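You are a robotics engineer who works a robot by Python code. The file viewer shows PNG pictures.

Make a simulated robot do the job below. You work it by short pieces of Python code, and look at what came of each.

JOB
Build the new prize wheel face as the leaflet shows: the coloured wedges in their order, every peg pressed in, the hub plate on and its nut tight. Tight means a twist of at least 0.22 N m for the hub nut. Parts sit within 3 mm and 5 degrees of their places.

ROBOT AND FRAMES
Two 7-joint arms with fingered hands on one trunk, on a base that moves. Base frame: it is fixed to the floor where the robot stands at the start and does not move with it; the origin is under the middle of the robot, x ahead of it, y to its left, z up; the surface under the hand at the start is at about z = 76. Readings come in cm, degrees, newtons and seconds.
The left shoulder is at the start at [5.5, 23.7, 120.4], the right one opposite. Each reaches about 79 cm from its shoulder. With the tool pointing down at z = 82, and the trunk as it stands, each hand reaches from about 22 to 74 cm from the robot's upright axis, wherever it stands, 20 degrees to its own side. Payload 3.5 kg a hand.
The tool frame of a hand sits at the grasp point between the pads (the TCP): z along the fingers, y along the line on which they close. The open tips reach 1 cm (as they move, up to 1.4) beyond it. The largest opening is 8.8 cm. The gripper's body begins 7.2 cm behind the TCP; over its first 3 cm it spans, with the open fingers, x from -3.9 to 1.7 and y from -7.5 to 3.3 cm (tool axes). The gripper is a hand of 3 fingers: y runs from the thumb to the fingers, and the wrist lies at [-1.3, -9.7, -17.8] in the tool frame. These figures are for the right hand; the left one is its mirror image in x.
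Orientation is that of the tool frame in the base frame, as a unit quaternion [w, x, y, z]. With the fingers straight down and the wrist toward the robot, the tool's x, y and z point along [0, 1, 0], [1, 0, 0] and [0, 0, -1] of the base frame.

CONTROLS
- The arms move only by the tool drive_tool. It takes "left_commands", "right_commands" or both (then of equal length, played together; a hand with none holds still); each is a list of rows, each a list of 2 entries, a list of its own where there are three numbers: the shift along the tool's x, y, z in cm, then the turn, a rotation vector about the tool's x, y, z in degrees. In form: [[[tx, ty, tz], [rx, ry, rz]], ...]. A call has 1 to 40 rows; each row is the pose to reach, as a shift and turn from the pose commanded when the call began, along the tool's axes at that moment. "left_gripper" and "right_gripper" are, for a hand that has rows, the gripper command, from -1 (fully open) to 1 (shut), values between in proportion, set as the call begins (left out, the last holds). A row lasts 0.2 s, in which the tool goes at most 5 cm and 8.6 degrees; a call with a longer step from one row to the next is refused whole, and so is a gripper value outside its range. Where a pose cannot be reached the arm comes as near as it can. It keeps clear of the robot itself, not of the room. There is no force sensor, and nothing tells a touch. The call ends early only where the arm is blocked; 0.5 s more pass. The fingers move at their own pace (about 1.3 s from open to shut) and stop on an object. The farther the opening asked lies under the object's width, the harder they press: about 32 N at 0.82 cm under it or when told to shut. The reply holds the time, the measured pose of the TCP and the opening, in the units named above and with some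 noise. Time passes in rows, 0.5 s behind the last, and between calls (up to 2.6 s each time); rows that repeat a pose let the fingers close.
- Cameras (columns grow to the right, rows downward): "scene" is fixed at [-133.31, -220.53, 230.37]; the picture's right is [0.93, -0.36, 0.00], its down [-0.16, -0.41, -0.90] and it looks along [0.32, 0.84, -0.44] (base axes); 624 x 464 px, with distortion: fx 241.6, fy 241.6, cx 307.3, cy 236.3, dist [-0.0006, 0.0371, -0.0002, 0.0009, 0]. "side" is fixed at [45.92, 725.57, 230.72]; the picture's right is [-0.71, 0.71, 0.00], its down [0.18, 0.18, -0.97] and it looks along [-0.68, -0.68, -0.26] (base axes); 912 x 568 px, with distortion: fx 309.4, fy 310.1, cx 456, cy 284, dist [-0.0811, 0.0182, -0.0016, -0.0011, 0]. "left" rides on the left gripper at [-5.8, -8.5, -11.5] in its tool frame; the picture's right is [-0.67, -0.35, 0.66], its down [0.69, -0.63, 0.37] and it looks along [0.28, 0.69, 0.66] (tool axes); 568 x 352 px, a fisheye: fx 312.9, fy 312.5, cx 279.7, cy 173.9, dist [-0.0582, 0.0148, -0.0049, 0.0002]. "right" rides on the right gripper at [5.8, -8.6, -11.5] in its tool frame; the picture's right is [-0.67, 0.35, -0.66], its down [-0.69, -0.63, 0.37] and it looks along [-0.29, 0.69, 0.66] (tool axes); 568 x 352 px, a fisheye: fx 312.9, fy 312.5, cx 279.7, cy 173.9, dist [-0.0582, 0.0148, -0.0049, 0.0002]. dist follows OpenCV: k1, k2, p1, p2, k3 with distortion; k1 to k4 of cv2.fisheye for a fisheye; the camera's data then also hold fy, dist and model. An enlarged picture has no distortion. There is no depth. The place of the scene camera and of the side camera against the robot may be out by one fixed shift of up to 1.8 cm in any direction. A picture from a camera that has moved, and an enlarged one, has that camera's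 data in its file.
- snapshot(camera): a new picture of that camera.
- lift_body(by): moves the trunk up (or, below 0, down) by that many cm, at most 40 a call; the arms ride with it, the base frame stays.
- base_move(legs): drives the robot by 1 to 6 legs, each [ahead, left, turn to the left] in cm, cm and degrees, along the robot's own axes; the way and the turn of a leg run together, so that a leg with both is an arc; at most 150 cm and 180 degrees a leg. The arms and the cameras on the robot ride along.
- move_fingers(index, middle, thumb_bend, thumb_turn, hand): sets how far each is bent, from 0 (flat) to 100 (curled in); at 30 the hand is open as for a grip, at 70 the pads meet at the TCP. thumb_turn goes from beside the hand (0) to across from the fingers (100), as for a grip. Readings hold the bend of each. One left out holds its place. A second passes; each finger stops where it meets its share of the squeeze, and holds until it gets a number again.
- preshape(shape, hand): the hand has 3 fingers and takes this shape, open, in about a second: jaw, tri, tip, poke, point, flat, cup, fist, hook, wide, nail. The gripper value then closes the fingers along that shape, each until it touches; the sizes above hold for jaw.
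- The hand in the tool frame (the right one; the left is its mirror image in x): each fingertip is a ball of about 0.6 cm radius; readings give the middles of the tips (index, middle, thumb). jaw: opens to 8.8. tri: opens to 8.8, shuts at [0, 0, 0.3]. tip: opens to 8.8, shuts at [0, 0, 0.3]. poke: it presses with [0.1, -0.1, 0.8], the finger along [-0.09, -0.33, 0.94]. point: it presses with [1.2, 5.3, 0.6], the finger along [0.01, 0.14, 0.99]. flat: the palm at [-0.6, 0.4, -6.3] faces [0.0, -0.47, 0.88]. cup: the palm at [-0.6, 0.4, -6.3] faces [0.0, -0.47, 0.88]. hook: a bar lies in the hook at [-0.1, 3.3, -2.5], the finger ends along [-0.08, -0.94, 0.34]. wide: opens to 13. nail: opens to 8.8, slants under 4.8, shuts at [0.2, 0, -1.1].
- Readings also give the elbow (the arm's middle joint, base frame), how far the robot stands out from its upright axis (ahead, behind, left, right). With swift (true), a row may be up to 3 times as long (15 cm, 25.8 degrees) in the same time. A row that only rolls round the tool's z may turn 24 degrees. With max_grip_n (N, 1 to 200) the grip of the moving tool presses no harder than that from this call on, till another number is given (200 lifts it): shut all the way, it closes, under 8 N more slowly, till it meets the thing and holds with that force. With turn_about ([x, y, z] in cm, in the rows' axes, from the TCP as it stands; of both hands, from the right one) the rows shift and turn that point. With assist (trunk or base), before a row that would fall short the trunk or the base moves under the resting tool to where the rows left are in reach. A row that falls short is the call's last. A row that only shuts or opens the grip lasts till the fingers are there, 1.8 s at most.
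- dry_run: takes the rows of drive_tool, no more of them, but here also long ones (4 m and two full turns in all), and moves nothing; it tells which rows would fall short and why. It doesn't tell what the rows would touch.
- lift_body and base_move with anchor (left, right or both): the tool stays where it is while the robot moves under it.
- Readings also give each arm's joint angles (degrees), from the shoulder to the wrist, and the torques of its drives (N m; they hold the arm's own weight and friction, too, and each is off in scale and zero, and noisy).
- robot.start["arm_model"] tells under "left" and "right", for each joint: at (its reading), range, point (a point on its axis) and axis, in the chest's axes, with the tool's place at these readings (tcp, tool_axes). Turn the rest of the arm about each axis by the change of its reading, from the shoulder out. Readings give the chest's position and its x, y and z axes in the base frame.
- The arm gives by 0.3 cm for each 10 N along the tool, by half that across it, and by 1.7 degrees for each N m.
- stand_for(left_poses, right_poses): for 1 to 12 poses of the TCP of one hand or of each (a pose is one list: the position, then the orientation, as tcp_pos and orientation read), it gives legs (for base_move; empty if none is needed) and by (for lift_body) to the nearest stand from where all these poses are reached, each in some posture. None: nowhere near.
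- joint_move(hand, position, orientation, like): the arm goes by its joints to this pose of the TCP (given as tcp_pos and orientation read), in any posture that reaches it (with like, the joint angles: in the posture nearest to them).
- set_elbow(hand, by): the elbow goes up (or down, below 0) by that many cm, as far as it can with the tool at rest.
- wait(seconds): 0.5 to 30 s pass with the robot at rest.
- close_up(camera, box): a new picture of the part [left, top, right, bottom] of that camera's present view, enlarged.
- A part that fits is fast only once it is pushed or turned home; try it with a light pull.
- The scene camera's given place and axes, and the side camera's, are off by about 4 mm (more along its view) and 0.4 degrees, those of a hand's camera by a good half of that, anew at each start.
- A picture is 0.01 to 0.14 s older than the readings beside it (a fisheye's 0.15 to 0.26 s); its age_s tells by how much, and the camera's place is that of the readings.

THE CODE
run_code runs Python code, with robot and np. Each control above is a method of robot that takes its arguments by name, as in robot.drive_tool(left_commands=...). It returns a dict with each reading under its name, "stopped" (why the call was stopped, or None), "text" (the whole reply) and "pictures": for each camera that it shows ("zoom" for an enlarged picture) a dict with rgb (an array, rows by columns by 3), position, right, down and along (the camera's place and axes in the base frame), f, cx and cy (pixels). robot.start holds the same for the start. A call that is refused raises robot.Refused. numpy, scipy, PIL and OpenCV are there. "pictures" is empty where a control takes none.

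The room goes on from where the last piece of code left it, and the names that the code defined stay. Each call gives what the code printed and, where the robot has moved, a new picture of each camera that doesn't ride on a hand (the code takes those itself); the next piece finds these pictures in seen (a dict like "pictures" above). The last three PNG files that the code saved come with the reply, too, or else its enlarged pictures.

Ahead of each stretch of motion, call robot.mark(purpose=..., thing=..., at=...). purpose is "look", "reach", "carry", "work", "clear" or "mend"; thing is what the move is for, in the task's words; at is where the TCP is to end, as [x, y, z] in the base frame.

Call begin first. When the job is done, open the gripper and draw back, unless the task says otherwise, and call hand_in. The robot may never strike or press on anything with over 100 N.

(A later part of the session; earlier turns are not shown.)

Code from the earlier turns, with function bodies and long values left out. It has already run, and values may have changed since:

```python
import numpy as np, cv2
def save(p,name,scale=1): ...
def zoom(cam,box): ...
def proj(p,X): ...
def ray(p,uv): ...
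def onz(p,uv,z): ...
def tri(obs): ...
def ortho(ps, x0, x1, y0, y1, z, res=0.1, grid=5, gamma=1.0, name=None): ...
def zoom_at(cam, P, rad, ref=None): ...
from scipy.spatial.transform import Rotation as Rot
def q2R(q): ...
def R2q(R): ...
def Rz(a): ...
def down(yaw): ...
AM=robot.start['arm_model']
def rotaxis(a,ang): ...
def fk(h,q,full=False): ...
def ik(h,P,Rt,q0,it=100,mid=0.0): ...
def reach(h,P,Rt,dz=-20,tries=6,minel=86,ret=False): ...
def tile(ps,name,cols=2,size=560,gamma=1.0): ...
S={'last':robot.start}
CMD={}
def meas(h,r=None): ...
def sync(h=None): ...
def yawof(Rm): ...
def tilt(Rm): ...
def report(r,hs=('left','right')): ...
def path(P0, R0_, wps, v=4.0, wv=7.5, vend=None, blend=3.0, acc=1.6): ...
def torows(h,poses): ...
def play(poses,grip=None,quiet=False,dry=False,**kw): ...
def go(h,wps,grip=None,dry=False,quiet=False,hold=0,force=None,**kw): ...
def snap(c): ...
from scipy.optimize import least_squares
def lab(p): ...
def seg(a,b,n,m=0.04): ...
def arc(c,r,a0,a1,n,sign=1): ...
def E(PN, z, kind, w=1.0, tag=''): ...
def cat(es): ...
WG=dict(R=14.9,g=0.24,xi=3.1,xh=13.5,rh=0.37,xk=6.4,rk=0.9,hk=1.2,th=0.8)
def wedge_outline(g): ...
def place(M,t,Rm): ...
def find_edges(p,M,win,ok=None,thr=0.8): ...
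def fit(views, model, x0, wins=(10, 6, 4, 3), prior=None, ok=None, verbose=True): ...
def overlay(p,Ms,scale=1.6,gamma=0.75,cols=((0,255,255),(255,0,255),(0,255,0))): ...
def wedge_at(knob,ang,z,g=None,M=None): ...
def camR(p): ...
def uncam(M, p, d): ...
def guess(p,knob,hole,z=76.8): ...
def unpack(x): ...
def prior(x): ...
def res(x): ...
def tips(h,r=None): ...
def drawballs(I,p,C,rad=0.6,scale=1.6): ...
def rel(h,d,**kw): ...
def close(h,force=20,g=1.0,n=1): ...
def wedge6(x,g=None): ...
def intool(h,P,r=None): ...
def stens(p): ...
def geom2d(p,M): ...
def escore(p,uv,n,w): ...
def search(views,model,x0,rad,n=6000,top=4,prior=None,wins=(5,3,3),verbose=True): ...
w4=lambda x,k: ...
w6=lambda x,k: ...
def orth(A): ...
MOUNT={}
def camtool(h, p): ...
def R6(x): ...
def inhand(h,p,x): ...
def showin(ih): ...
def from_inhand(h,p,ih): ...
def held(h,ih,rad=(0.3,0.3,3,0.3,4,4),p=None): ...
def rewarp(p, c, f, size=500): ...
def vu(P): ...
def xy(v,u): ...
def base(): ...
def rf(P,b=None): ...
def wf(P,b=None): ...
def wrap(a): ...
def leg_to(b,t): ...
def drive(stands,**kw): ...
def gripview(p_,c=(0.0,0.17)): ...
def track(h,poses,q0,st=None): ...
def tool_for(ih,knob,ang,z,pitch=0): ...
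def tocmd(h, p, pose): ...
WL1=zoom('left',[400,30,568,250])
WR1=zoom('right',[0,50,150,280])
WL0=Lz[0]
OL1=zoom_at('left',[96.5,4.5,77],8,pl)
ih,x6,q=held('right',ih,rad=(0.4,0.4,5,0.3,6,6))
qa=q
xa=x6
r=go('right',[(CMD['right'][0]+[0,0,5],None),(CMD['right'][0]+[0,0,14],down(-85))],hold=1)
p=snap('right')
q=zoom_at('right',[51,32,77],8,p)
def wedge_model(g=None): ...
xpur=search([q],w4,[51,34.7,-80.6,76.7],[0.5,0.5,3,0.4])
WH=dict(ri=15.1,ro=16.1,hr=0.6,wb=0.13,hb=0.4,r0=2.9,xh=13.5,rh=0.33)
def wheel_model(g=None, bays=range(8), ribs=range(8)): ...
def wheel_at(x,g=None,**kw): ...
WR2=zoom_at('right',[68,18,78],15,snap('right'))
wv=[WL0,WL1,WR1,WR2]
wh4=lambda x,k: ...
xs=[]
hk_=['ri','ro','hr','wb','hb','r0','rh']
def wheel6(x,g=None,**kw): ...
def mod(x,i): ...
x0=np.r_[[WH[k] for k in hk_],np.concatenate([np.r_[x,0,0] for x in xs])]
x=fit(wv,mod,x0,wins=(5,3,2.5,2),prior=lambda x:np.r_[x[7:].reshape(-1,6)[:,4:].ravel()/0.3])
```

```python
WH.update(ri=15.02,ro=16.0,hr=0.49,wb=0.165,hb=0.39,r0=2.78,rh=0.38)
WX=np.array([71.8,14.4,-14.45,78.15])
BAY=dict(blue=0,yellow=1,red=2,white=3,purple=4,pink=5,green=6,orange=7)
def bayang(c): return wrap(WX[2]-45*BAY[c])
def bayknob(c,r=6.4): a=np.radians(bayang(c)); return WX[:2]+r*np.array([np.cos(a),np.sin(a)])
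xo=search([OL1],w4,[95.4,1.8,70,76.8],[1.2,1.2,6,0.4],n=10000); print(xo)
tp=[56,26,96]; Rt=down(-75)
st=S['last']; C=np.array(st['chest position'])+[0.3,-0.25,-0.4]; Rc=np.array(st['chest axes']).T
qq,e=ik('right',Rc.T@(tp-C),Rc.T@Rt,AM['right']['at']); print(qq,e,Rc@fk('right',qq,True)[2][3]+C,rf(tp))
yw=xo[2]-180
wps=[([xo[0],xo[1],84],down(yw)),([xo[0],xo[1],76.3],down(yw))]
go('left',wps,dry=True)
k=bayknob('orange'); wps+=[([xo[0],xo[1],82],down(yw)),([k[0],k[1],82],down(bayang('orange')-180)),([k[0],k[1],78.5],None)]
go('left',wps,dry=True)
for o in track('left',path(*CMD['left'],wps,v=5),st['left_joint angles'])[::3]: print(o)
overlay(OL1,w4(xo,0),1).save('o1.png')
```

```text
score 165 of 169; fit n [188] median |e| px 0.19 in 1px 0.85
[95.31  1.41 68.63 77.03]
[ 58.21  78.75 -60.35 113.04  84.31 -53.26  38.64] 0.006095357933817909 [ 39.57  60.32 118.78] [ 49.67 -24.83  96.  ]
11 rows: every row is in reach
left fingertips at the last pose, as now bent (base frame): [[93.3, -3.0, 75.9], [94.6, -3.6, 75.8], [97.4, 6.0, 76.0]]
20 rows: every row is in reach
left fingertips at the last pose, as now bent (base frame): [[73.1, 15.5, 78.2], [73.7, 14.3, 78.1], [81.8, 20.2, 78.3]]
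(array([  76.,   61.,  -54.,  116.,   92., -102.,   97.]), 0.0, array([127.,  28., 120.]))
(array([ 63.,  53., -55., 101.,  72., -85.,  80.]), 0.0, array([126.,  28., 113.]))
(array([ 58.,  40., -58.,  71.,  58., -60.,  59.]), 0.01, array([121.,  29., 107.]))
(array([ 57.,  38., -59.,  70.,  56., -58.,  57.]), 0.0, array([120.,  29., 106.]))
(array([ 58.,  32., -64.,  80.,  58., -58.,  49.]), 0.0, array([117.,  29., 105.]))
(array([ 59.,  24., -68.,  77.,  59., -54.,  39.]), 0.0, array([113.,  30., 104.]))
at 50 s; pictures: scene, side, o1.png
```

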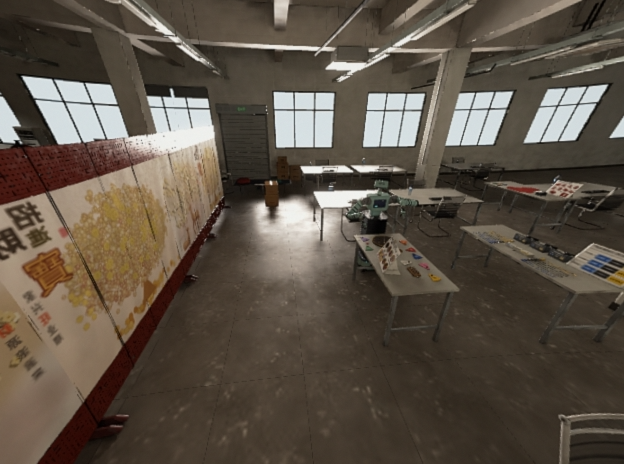

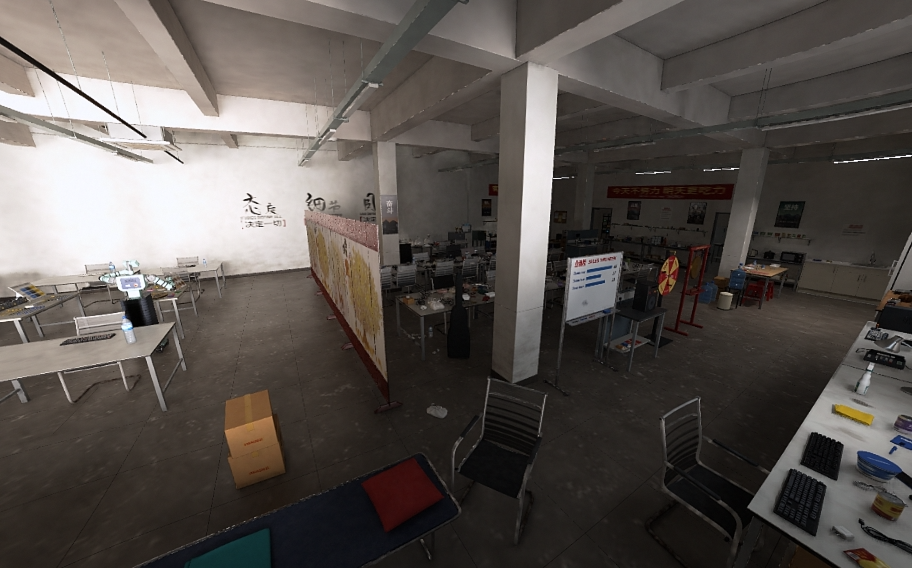

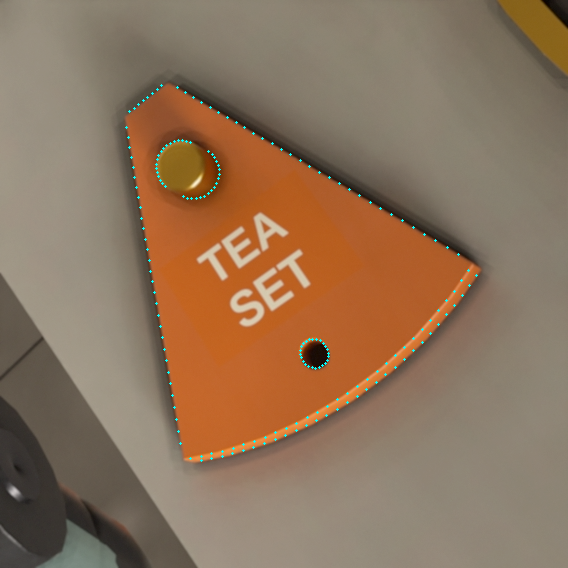

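```python
def sweep(h,qa,qb,st=None,n=9):
    st=st or S['last']; C=np.array(st['chest position'])+[0.3,-0.25,-0.4]; Rc=np.array(st['chest axes']).T
    for t in np.linspace(0,1,n):
        P,Rm,pts,ax=fk(h,(1-t)*np.array(qa)+t*np.array(qb),True); cam=P+Rm@MOUNT[h][0]
        print('%.2f'%t,'tcp',(Rc@P+C).round(0),'cam',(Rc@cam+C).round(0),'wrist',(Rc@pts[5]+C).round(0),'elbow',(Rc@pts[3]+C).round(0))
print(st['right_joint angles']); sweep('right',st['right_joint angles'],qq)
```

```text
[7.2, 45.2, 3.8, 120.8, -159.1, 94.0, 154.7]
0.00 tcp [51. 35. 91.] cam [ 56.  44. 102.] wrist [ 49.  44. 109.] elbow [47. 71. 98.]
0.12 tcp [60. 31. 95.] cam [ 58.  43. 104.] wrist [ 51.  41. 110.] elbow [ 46.  68. 100.]
0.25 tcp [ 67.  29. 101.] cam [ 60.  42. 105.] wrist [ 52.  39. 110.] elbow [ 44.  66. 102.]
0.38 tcp [ 71.  28. 107.] cam [ 62.  41. 107.] wrist [ 54.  38. 111.] elbow [ 43.  64. 105.]
0.50 tcp [ 71.  25. 111.] cam [ 64.  38. 109.] wrist [ 55.  37. 112.] elbow [ 42.  62. 107.]
0.62 tcp [ 68.  20. 111.] cam [ 64.  35. 110.] wrist [ 55.  36. 112.] elbow [ 41.  61. 110.]
0.75 tcp [ 64.  18. 107.] cam [ 63.  33. 110.] wrist [ 55.  35. 113.] elbow [ 40.  60. 113.]
0.88 tcp [ 59.  20. 101.] cam [ 62.  33. 108.] wrist [ 54.  35. 113.] elbow [ 40.  60. 116.]
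1.00 tcp [56. 26. 96.] cam [ 59.  36. 107.] wrist [ 52.  35. 114.] elbow [ 40.  60. 119.]
at 50 s; pictures: none, as the robot has not moved
```

```python
def jmove(h,P,Rm,like):
    r=robot.joint_move(hand=h,position=[float(a) for a in P],orientation=R2q(Rm),like=[float(a) for a in like]); S['last']=r; CMD[h]=(np.array(P,float),Rm); report(r,[h]); print(r[h+'_joint angles']); return r
robot.mark(purpose='mend',thing='right wrist, out of its joint limits',at=tp)
jmove('right',tp,Rt,qq)
robot.mark(purpose='reach',thing='orange wedge',at=[float(xo[0]),float(xo[1]),76.3])
r=robot.preshape(shape='nail',hand='left'); S['last']=r
r=go('left',[([xo[0],xo[1]+1,87],down(yw)),([xo[0],xo[1],79.5],down(yw))],grip=0.34,hold=2,vend=0.6)
print(r['left_fingertips'],r['left_joint angles'])
def wview(h,x,p=None,rad=7.5):
    p=p or snap(h); a=np.radians(x[2]); return zoom_at(h,[x[0]+3*np.cos(a),x[1]+3*np.sin(a),x[3]],rad,p)
def ctips(h,p,r=None):
    T,Rm=camtool(h,p); return np.array((r or S['last'])[h+'_fingertips'])@Rm.T+T
p=snap('left'); q=wview('left',xo,p); xo=search([q],w4,xo,[0.7,0.7,3,0.4]); print(xo); print('camtool-reading',camtool('left',p)[0]-meas('left')[0])
H1=zoom_at('left',meas('left')[0]+[0,0,0.3],3.5,p)
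tile([overlay(q,w4(xo,0)),drawballs(overlay(H1,w4(xo,0),gamma=0.6),H1,ctips('left',p)),snap('right')],'o1.png',size=600,cols=3)
```

```text
right tcp [55.95 25.99 95.97] yaw -75.2 tilt [-0.01  0.11] | meas-cmd [-0.05 -0.01 -0.03] [ 0.11  0.01 -0.18] | w 3.31 elbow [39.04, 60.5, 118.92]
t 54.5 stopped None base [92.98, 67.42, -105.2]
[58.2, 78.1, -60.4, 113.5, 83.1, -53.9, 40.2]
left tcp [95.49  1.36 79.3 ] yaw -111.6 tilt [0.04 0.23] | meas-cmd [ 0.18 -0.05 -0.2 ] [ 0.23 -0.04 -0.2 ] | w 2.78 elbow [119.53, 29.94, 105.67]
t 58.5 stopped None base [92.98, 67.42, -105.2]
[[-0.09, 1.99, -1.02], [0.83, -0.31, -3.94], [-0.25, -2.09, -1.22]] [55.6, 36.0, -58.7, 63.2, 54.8, -52.3, 53.7]
score 141 of 158; fit n [167] median |e| px 0.28 in 1px 0.90
[95.4   1.17 68.55 77.06]
camtool-reading [-0.03  0.01 -0.  ]
at 59 s; pictures: scene, side, o1.png
```

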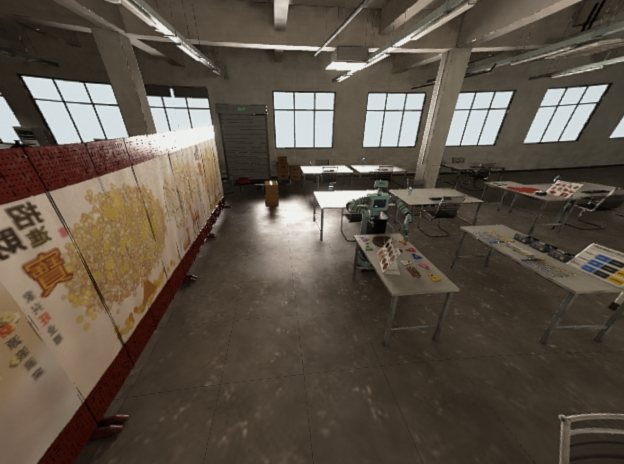

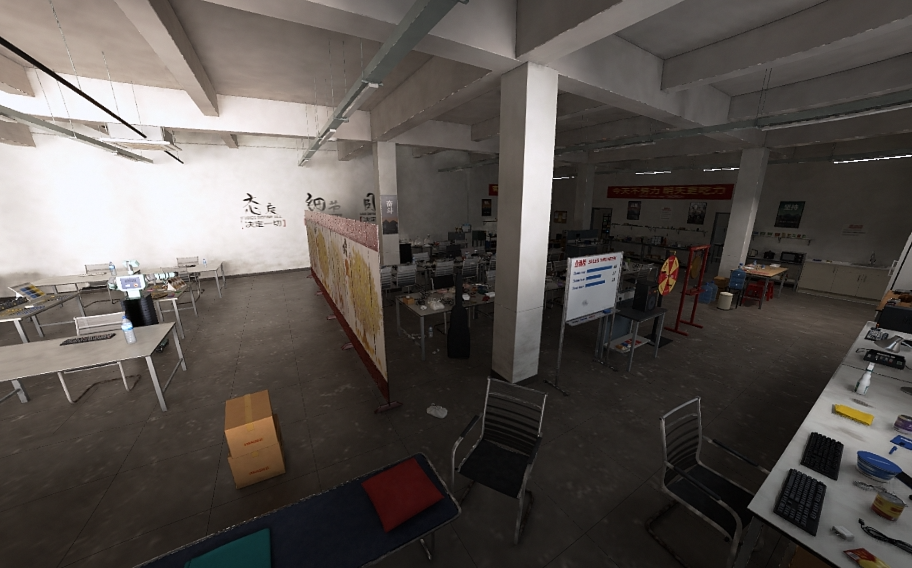

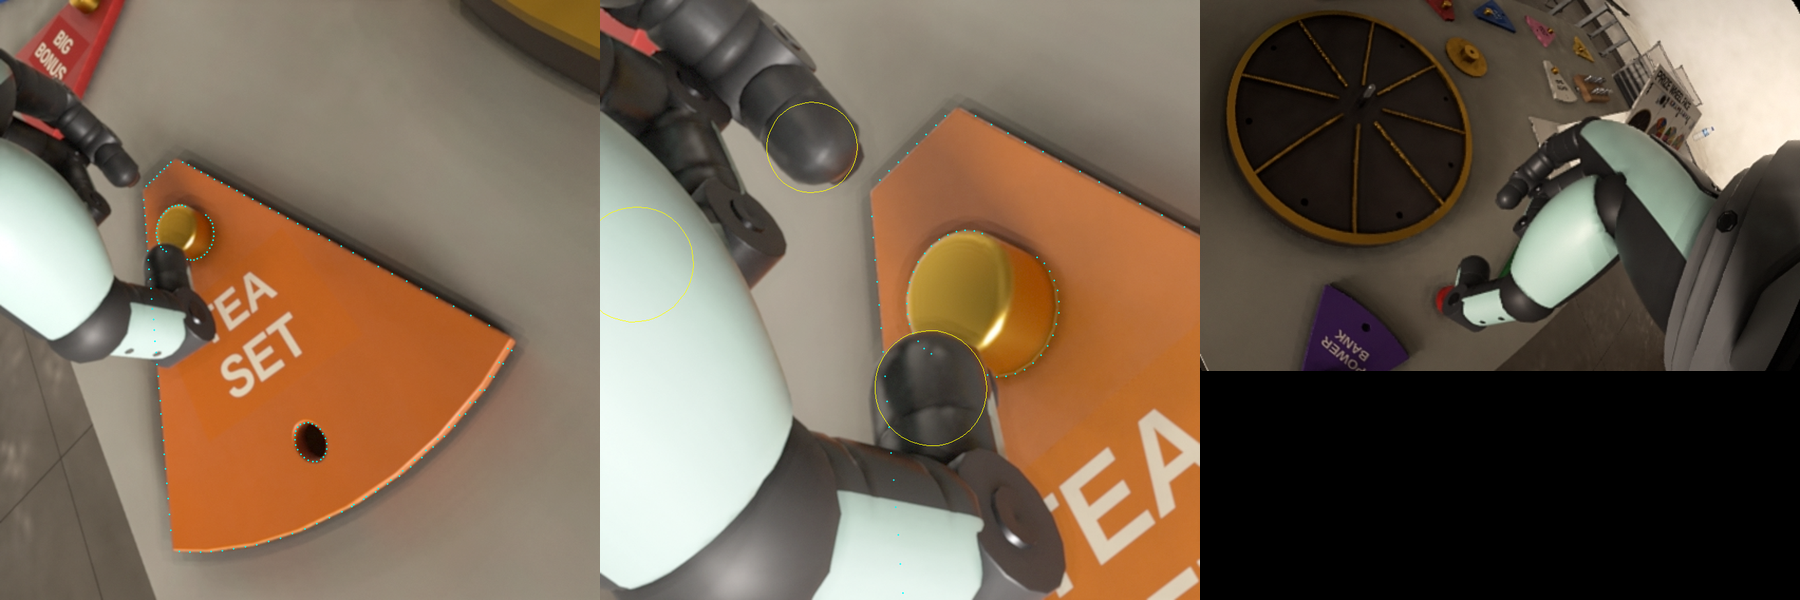

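```python
KT={'left':np.array([-0.32,-0.45]),'right':np.array([0.35,-0.2])}
def descend(h,p,x,rev,ztcp=76.35,hold=1):
    Rt=down(x[2]-180*rev); T=np.r_[x[:2]-(Rt@np.r_[KT[h],0])[:2],ztcp]
    T,Rt=tocmd(h,p,(T,Rt)); mid=T.copy(); mid[2]=min(CMD[h][0][2]-0.3,T[2]+1.8)
    return go(h,[(mid,Rt),(T,Rt)],v=1.3,vend=0.35,blend=0.5,hold=hold)
r=descend('left',p,xo,1)
p=snap('left'); q=wview('left',xo,p); x=search([q],w4,xo,[0.4,0.4,2,0.3]); print(x); showin(inhand('left',q,np.r_[x,0,0]))
H1=zoom_at('left',meas('left')[0]+[0,0,0.7],3.5,p)
R1=zoom_at('right',[xo[0],xo[1],78],4.5)
tile([overlay(q,w4(x,0)),drawballs(overlay(H1,w4(x,0),gamma=0.6),H1,ctips('left',p)),R1],'o1.png',size=600,cols=3)
```

```text
left tcp [95.55  0.72 76.39] yaw -111.2 tilt [-0.13 -0.09] | meas-cmd [ 0.16  0.04 -0.16] [ 0.14  0.15 -0.03] | w 2.78 elbow [117.73, 30.25, 104.29]
t 59.5 stopped None base [92.98, 67.42, -105.2]
score 135 of 154; fit n [159] median |e| px 0.26 in 1px 0.96
[95.33  1.35 68.56 76.72]
knob foot [-0.28 -0.54 -0.24] axis in tool [ 0. -1. -0.] droop -0.2 roll 0.2
at 59 s; pictures: scene, side, o1.png
```

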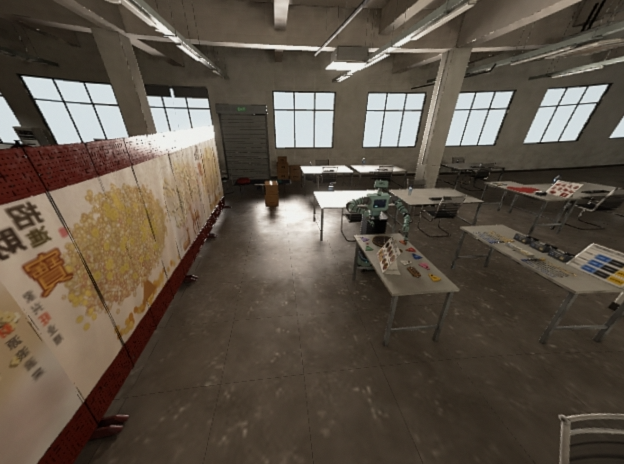

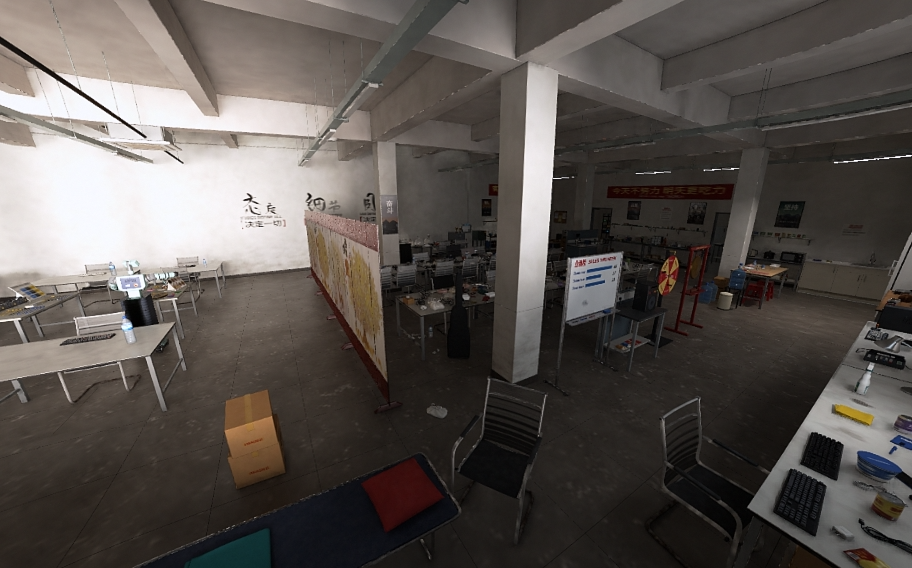

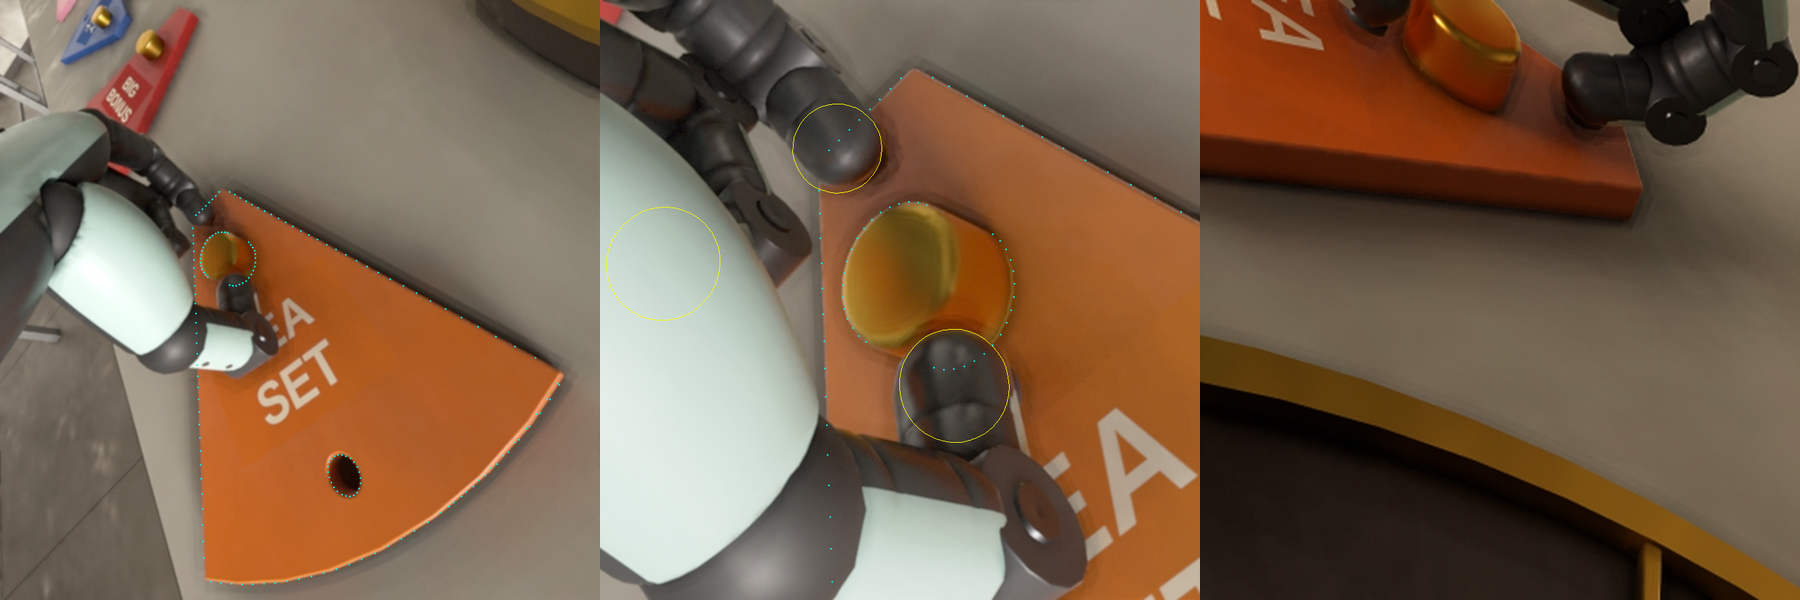

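```python
def zoom_at(cam,P,rad,ref=None):
    p=ref if ref is not None else snap(cam)
    P=np.asarray(P,float); uv=proj(p,P)[0]; r=rad*p['f']/np.linalg.norm(P-p['position']); h,w=p['rgb'].shape[:2]
    uv=np.clip(uv,[4-r,4-r],[w-4+r,h-4+r])
    box=[max(0,uv[0]-r),max(0,uv[1]-r),min(w,uv[0]+r),min(h,uv[1]+r)]
    return zoom(cam,box)
r=play({'left':[CMD['left']]},{'left':1.0},max_grip_n=12); print(r['left_fingertips'])
p=snap('left'); q=wview('left',xo,p); x=search([q],w4,xo,[0.5,0.5,4,0.3]); print(x); ihl=inhand('left',q,np.r_[x,0,0]); showin(ihl)
H1=zoom_at('left',meas('left')[0]+[0,0,0.7],3.5,p)
R1=zoom_at('right',[xo[0],xo[1],78],6)
tile([overlay(q,w4(x,0)),drawballs(overlay(H1,w4(x,0),gamma=0.6),H1,ctips('left',p)),overlay(R1,[],gamma=0.6)],'o1.png',size=600,cols=3)
```

```text
left tcp [95.58  0.7  76.37] yaw -111.2 tilt [-0.04 -0.23] | meas-cmd [ 0.19  0.02 -0.18] [ 0.    0.06 -0.03] | w 1.6 elbow [117.73, 30.25, 104.29]
t 60.4 stopped None base [92.98, 67.42, -105.2]
[[-0.26, 0.92, -1.01], [0.83, -0.31, -3.94], [-0.16, -1.96, -1.07]]
score 132 of 156; fit n [161] median |e| px 0.30 in 1px 0.91
[95.31  1.15 68.49 77.06]
knob foot [-0.27 -0.34 -0.6 ] axis in tool [ 0.01 -1.   -0.  ] droop -0.2 roll 0.1
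at 60 s; pictures: scene, side, o1.png
```

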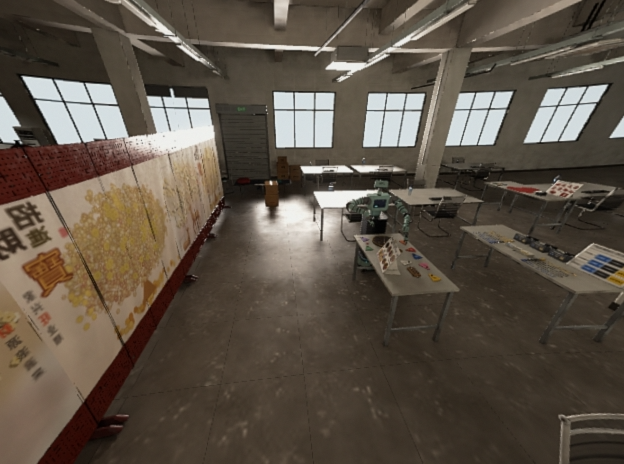

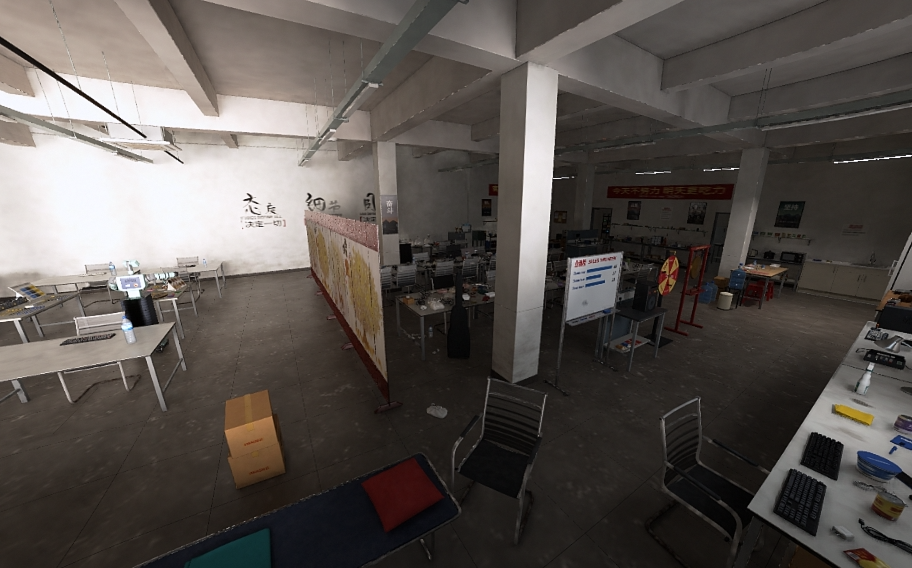

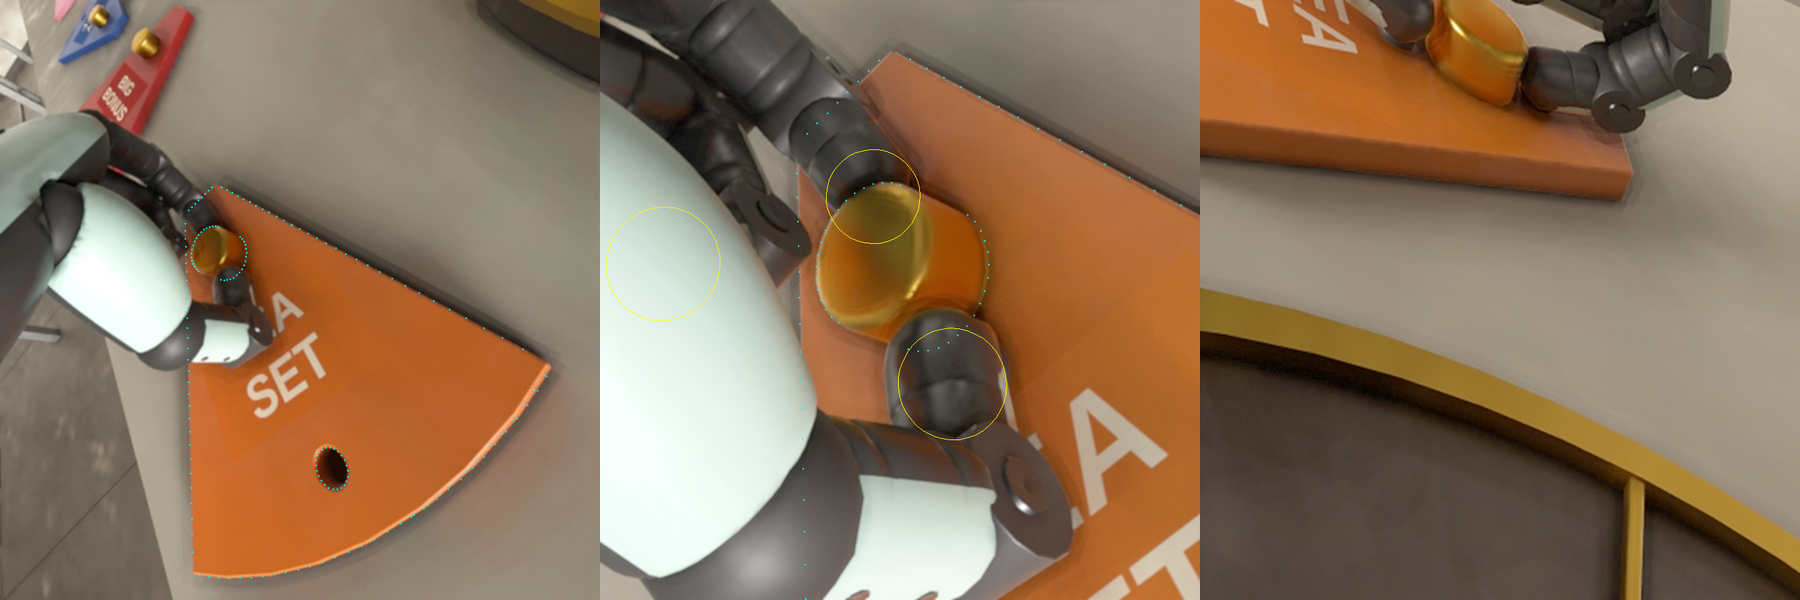

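```python
k=bayknob('orange'); 
robot.mark(purpose='carry',thing='orange wedge',at=[float(k[0]),float(k[1]),78.6])
T,Rt=tocmd('left',q,tool_for(ihl,k,bayang('orange'),81.3)); P0=CMD['left'][0]
ps=path(*CMD['left'],[(P0+[0,0,1.6],None)],v=0.8,vend=0.8)
ps+=path(*ps[-1],[(P0+[0,0,5.2],None),(T+[0,0,0.6],Rt),(T,Rt)],v=2.4,wv=5,acc=0.7,vend=0.3,blend=1.5); ps+=[ps[-1]]*4
r=play({'left':ps}); print(r['left_fingertips'])
ihl,x6,q=held('left',ihl,rad=(0.4,0.4,8,0.4,7,7)); print(x6)
pr=snap('right'); R1=zoom_at('right',[k[0]+2.5,k[1]+1.5,80],9,pr)
x6r=search([R1],w6,x6,[0.8,0.8,3,0.6,3,3]); print(x6r)
tile([overlay(q,wedge6(x6)),overlay(R1,wedge6(x6r),gamma=0.6)],'o1.png',size=750)
```

```text
left tcp [77.29 17.21 80.64] yaw -148.8 tilt [-0.11 -0.2 ] | meas-cmd [ 0.17  0.02 -0.15] [-0.01 -0.01  0.29] | w 0.87 elbow [113.27, 29.96, 104.46]
t 64.7 stopped None base [92.98, 67.42, -105.2]
[[-0.32, 0.94, -0.95], [0.68, -0.25, -4.84], [-0.2, -1.62, -1.1]]
score 134 of 155; fit n [155] median |e| px 0.21 in 1px 0.94
knob foot [-0.36 -0.5  -0.47] axis in tool [-0.01 -1.   -0.01] droop -0.8 roll -2.7
[77.4  17.79 31.95 81.19  2.62  0.91]
score 151 of 176; fit n [189] median |e| px 0.15 in 1px 0.91
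[77.57 17.16 32.   80.84  3.03  0.83]
at 65 s; pictures: scene, side, o1.png
```

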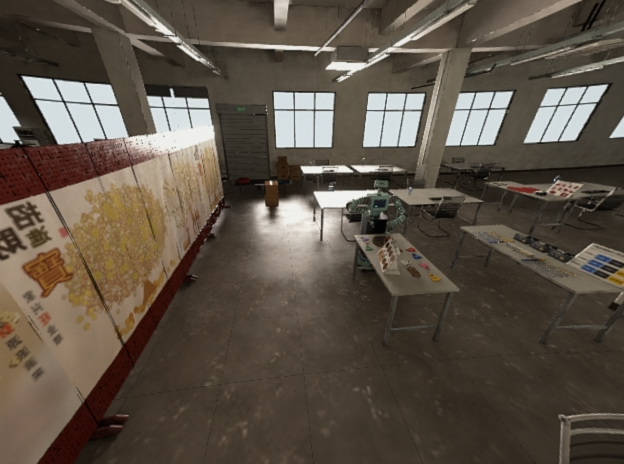

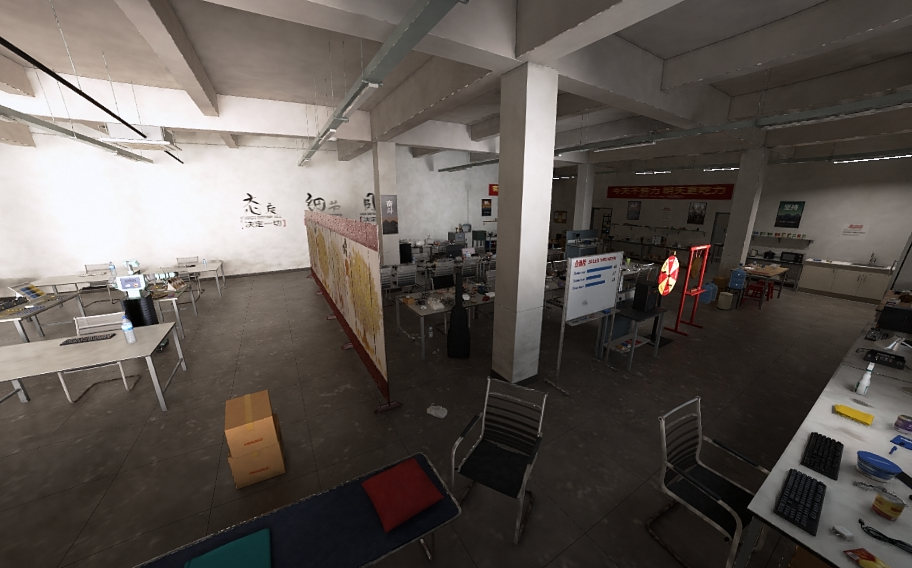

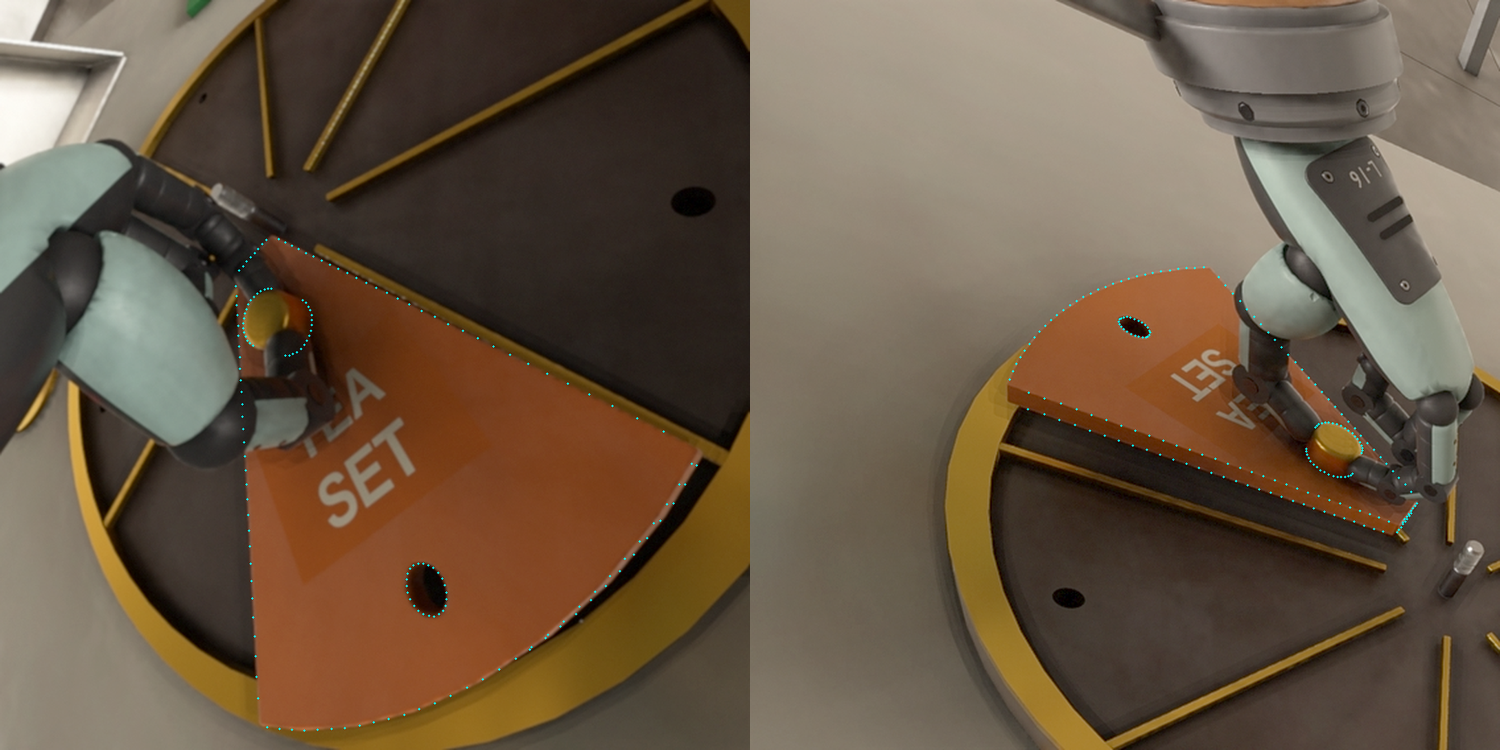

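```python
PLACED=[]
def sub(M,m): return {k:(v[m] if k!='U' else v) for k,v in M.items()}
def hullmask(p,M,uv,grow=3):
    P=M['P'][np.isin(M['tag'],['out','foot'])]; P=P[(P-p['position'])@p['along']>0.5]
    if len(P)<3: return np.zeros(len(uv),bool)
    hl=cv2.convexHull(proj(p,P).astype(np.float32))
    return np.array([cv2.pointPolygonTest(hl,(float(a),float(b)),True)>-grow for a,b in uv])
def seated(c):
    return place(wedge_model(),np.array([0,0,WG['th']+0.02]),Rz(-45*BAY[c]))
def wheel_local(p,x,heldM=None,skip=()):
    # the wheel's edges (with the seated wedges) that this view can see
    M=wheel_model(); M['U']=np.array([0,0,1.]); t=np.array([x[0],x[1],x[3]]); Rm=Rz(x[2]); uv=proj(p,place(M,t,Rm)['P']); hid=np.zeros(len(uv),bool); parts=[]
    for c in PLACED:
        if c in skip: continue
        Sw=seated(c); hid|=hullmask(p,place(Sw,t,Rm),uv,2); s=sub(Sw,np.isin(Sw['tag'],['out','hole','knob'])); s['w']=s['w']*0.5; s.pop('U'); parts.append(s)
    M.pop('U'); M=cat([sub(M,~hid)]+parts)
    uv=proj(p,place(M,t,Rm)['P']); h,w_=p['rgb'].shape[:2]; keep=(uv[:,0]>-30)&(uv[:,0]<w_+30)&(uv[:,1]>-30)&(uv[:,1]<h+30)
    if heldM is not None: keep&=~hullmask(p,heldM,uv,6)
    return sub(M,keep)
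def pose6(x): return np.array([x[0],x[1],x[3]]),R6(x)
def to6(t,Rw):
    n=Rw[:,2]; ax=np.cross([0,0,1],n); s=np.linalg.norm(ax); rv=ax/max(s,1e-9)*np.arcsin(min(s,1)); Ry=Rot.from_rotvec(rv).as_matrix().T@Rw
    return np.array([t[0],t[1],np.degrees(np.arctan2(Ry[1,0],Ry[0,0])),t[2],np.degrees(rv[0]),np.degrees(rv[1])])
WOFF={}
def fitwheel(p,cam,heldM=None,rad=(0.6,0.6,1,0.4),skip=()):
    x0=WOFF.get(cam,WX).copy(); Ml=wheel_local(p,x0,heldM,skip)
    x=search([p],lambda x,k:place(Ml,np.array([x[0],x[1],x[3]]),Rz(x[2])),x0,rad,verbose=False)
    Ml=wheel_local(p,x,heldM,skip)
    x=fit([p],lambda x,k:place(Ml,*pose6(x)),np.r_[x,0,0],wins=(3,2.5),prior=lambda x:x[4:]/0.15); WOFF[cam]=x[:4].copy()
    return x,Ml
def joinM(a,b):
    a=dict(a);b=dict(b);U=a.pop('U');b.pop('U'); o=cat([a,b]); o['U']=U; return o
def relfit(c,views,cams,xw,show=None):
    # -> the wedge against its seat, in the bay's axes: radial, sideways (ccw), turn, height, roll, pitch (+ = outer end down)
    Wm=wedge_model(); Wm['P']=Wm['P']-[WG['xk'],0,0]; Rb=Rz(-45*BAY[c]); seat=Rb@[WG['xk'],0,WG['th']+0.02]; xs=[];Ms=[];rs=[]
    for p,cam,x in zip(views,cams,xw):
        y,Ml=fitwheel(p,cam,wedge6(x),skip=(c,)); xs.append(y); Ms.append(Ml); t,Rm=pose6(y); tw,Rw=pose6(x)
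        rs.append(to6(Rb.T@(Rm.T@(tw-t)-seat),Rb.T@Rm.T@Rw)); print('  ',cam,'wheel',y,'wedge vs seat',rs[-1])
    def mod(x,i):
        t,Rm=pose6(x[6+6*i:12+6*i]); d,Rd=pose6(x[:6])
        return joinM(place(Ms[i],t,Rm),place(Wm,t+Rm@(seat+Rb@d),Rm@Rb@Rd))
    ind_=[find_edges(p,mod(np.r_[rs[i],np.concatenate(xs)],i),2.5) for i,p in enumerate(views)]
    def res(x): return np.concatenate([((proj(p,mod(x,i)['P'][m[0]])-m[1])*m[2]).sum(1)*m[3] for i,(p,m) in enumerate(zip(views,ind_))])
    x=np.r_[np.mean(rs,0),np.concatenate(xs)]; wr=np.ones(len(res(x)))
    for rep in range(5):
        x=least_squares(lambda x:np.r_[res(x)*wr,x[6:].reshape(-1,6)[:,4:].ravel()/0.15],x,x_scale='jac').x; e=res(x); wr=1/np.sqrt(1+(e/0.6)**2)
    d,Rd=pose6(x[:6]); A,B,a,b=wedge_outline(WG); cs=np.array([np.r_[v,-WG['th']] for v in(A,B,a,b)])-[WG['xk'],0,0]
    print('JOINT rad %.3f side %.3f turn %.2f height %.3f roll %.2f pitch %.2f'%tuple(x[:6]),'| med %.2f'%np.median(abs(e)),'hole off',((np.array([7.1,0,0])@Rd.T+d)-[7.1,0,0]),'corner heights',(cs@Rd.T+d-cs)[:,2])
    if show: tile([overlay(p,mod(x,i),gamma=0.6) for i,p in enumerate(views)],show,size=750)
    return x[:6]
e=relfit('orange',[q,R1],['left','right'],[x6,x6r],'o1.png')
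```

```text
fit n [296] median |e| px 0.19 in 1px 0.92
   left wheel [ 71.77  14.75 -14.5   78.29  -0.04   0.  ] wedge vs seat [-0.01 -0.24  1.45  2.13  2.75 -0.57]
fit n [164] median |e| px 0.21 in 1px 0.96
   right wheel [ 71.95  14.16 -14.62  77.94   0.    -0.04] wedge vs seat [-0.04 -0.25  1.62  2.13  3.05 -0.79]
JOINT rad -0.013 side -0.245 turn 1.45 height 2.131 roll 2.82 pitch -0.59 | med 0.20 hole off [-0.02 -0.07  2.21] corner heights [2.49 1.95 2.14 2.04]
at 65 s; pictures: o1.png
```

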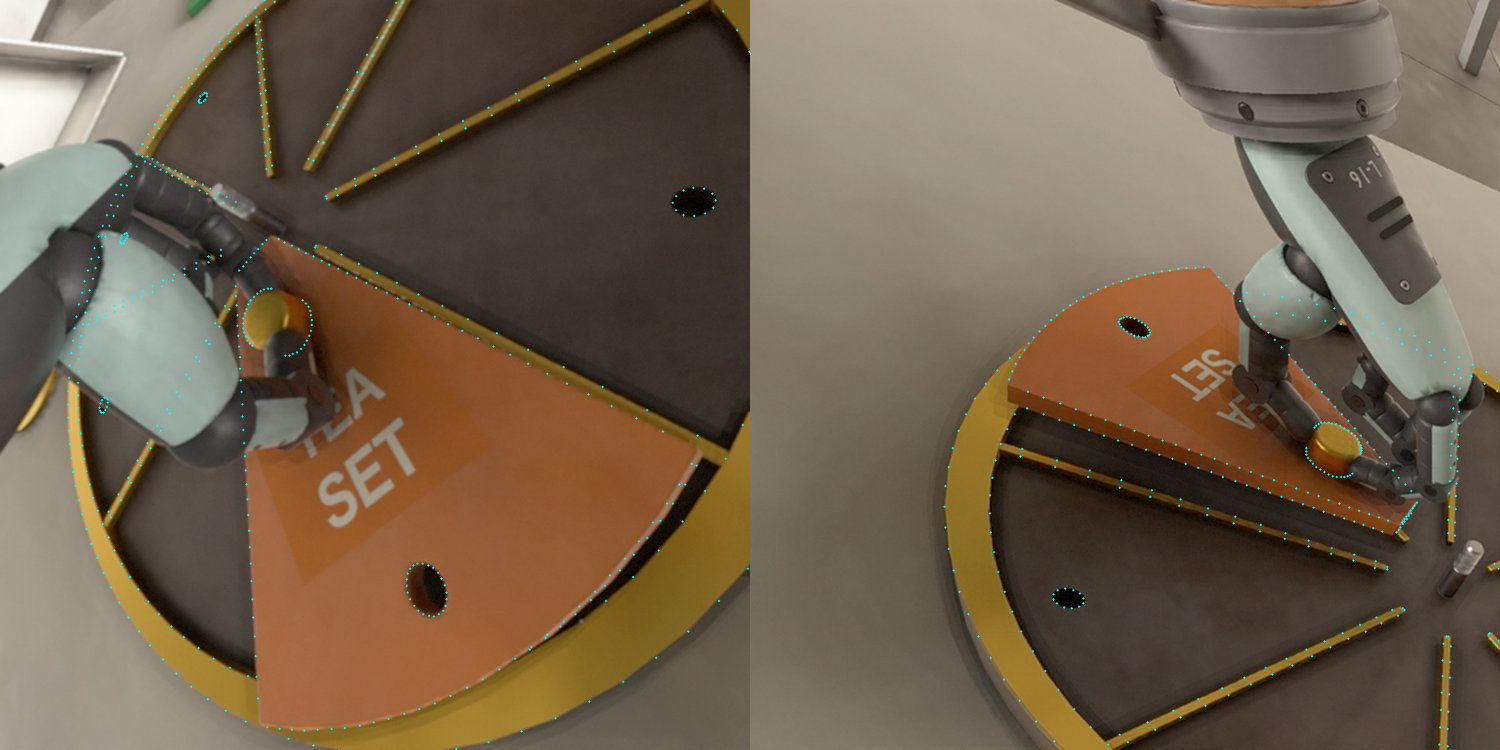

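```python
def corrected(h,c,e,height,rad=0.0,side=None,pitch=0.0,keeproll=True,ih=None):
    Rb=Rz(bayang(c)); d,Rd=pose6(e); ro=e[4] if keeproll else 0
    side=0.7*np.sin(np.radians(ro)) if side is None else side
    d2,Rd2=pose6([rad,side,0,height,ro,pitch]); D=Rb@Rd2@Rd.T@Rb.T
    P,Rm=CMD[h]; arm=Rm@(ih or IH[h])[0]
    return P+arm+Rb@(d2-d)-D@arm, D@Rm
IH={'left':ihl}
def measure(h,c,show='o1.png',other=True,rad=(0.2,0.2,3,0.2,4,4)):
    o='right' if h=='left' else 'left'
    IH[h],x6,q=held(h,IH[h],rad=rad); views=[q];cams=[h];xw=[x6]
    if other:
        a=np.radians(x6[2]); q2=zoom_at(o,[x6[0]+3*np.cos(a),x6[1]+3*np.sin(a),x6[3]],10); x=x6.copy(); x[[0,1,3]]+=(WOFF.get(o,WX)-WOFF.get(h,WX))[[0,1,3]]
        views.append(q2);cams.append(o);xw.append(search([q2],w6,x,[0.5,0.5,1.5,0.4,1.5,1.5]))
    return relfit(c,views,cams,xw,show)
r=go('left',[corrected('left','orange',e,0.8)],v=0.7,vend=0.3,hold=4)
e=measure('left','orange')
```

```text
left tcp [77.17 17.32 79.43] yaw -150.7 tilt [-0.55 -0.48] | meas-cmd [ 0.2  -0.12 -0.03] [ 0.03 -0.16 -0.11] | w 0.87 elbow [112.99, 30.57, 103.63]
t 66.2 stopped None base [92.98, 67.42, -105.2]
score 136 of 156; fit n [155] median |e| px 0.20 in 1px 0.94
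knob foot [-0.29 -0.5  -0.48] axis in tool [-0.03 -1.   -0.01] droop -0.3 roll -1.8
score 144 of 176; fit n [188] median |e| px 0.12 in 1px 0.89
fit n [282] median |e| px 0.21 in 1px 0.92
   left wheel [ 71.82  14.7  -14.44  78.02  -0.03  -0.04] wedge vs seat [ 0.03 -0.11  0.35  0.84  1.88  0.46]
fit n [192] median |e| px 0.15 in 1px 0.96
   right wheel [ 71.97  14.17 -14.58  77.94  -0.01  -0.07] wedge vs seat [ 0.03 -0.17  0.4   0.78  1.91  0.19]
JOINT rad 0.027 side -0.123 turn 0.35 height 0.835 roll 1.92 pitch 0.39 | med 0.18 hole off [ 0.03 -0.08  0.79] corner heights [0.97 0.6  0.89 0.82]
at 66 s; pictures: scene, side, o1.png
```

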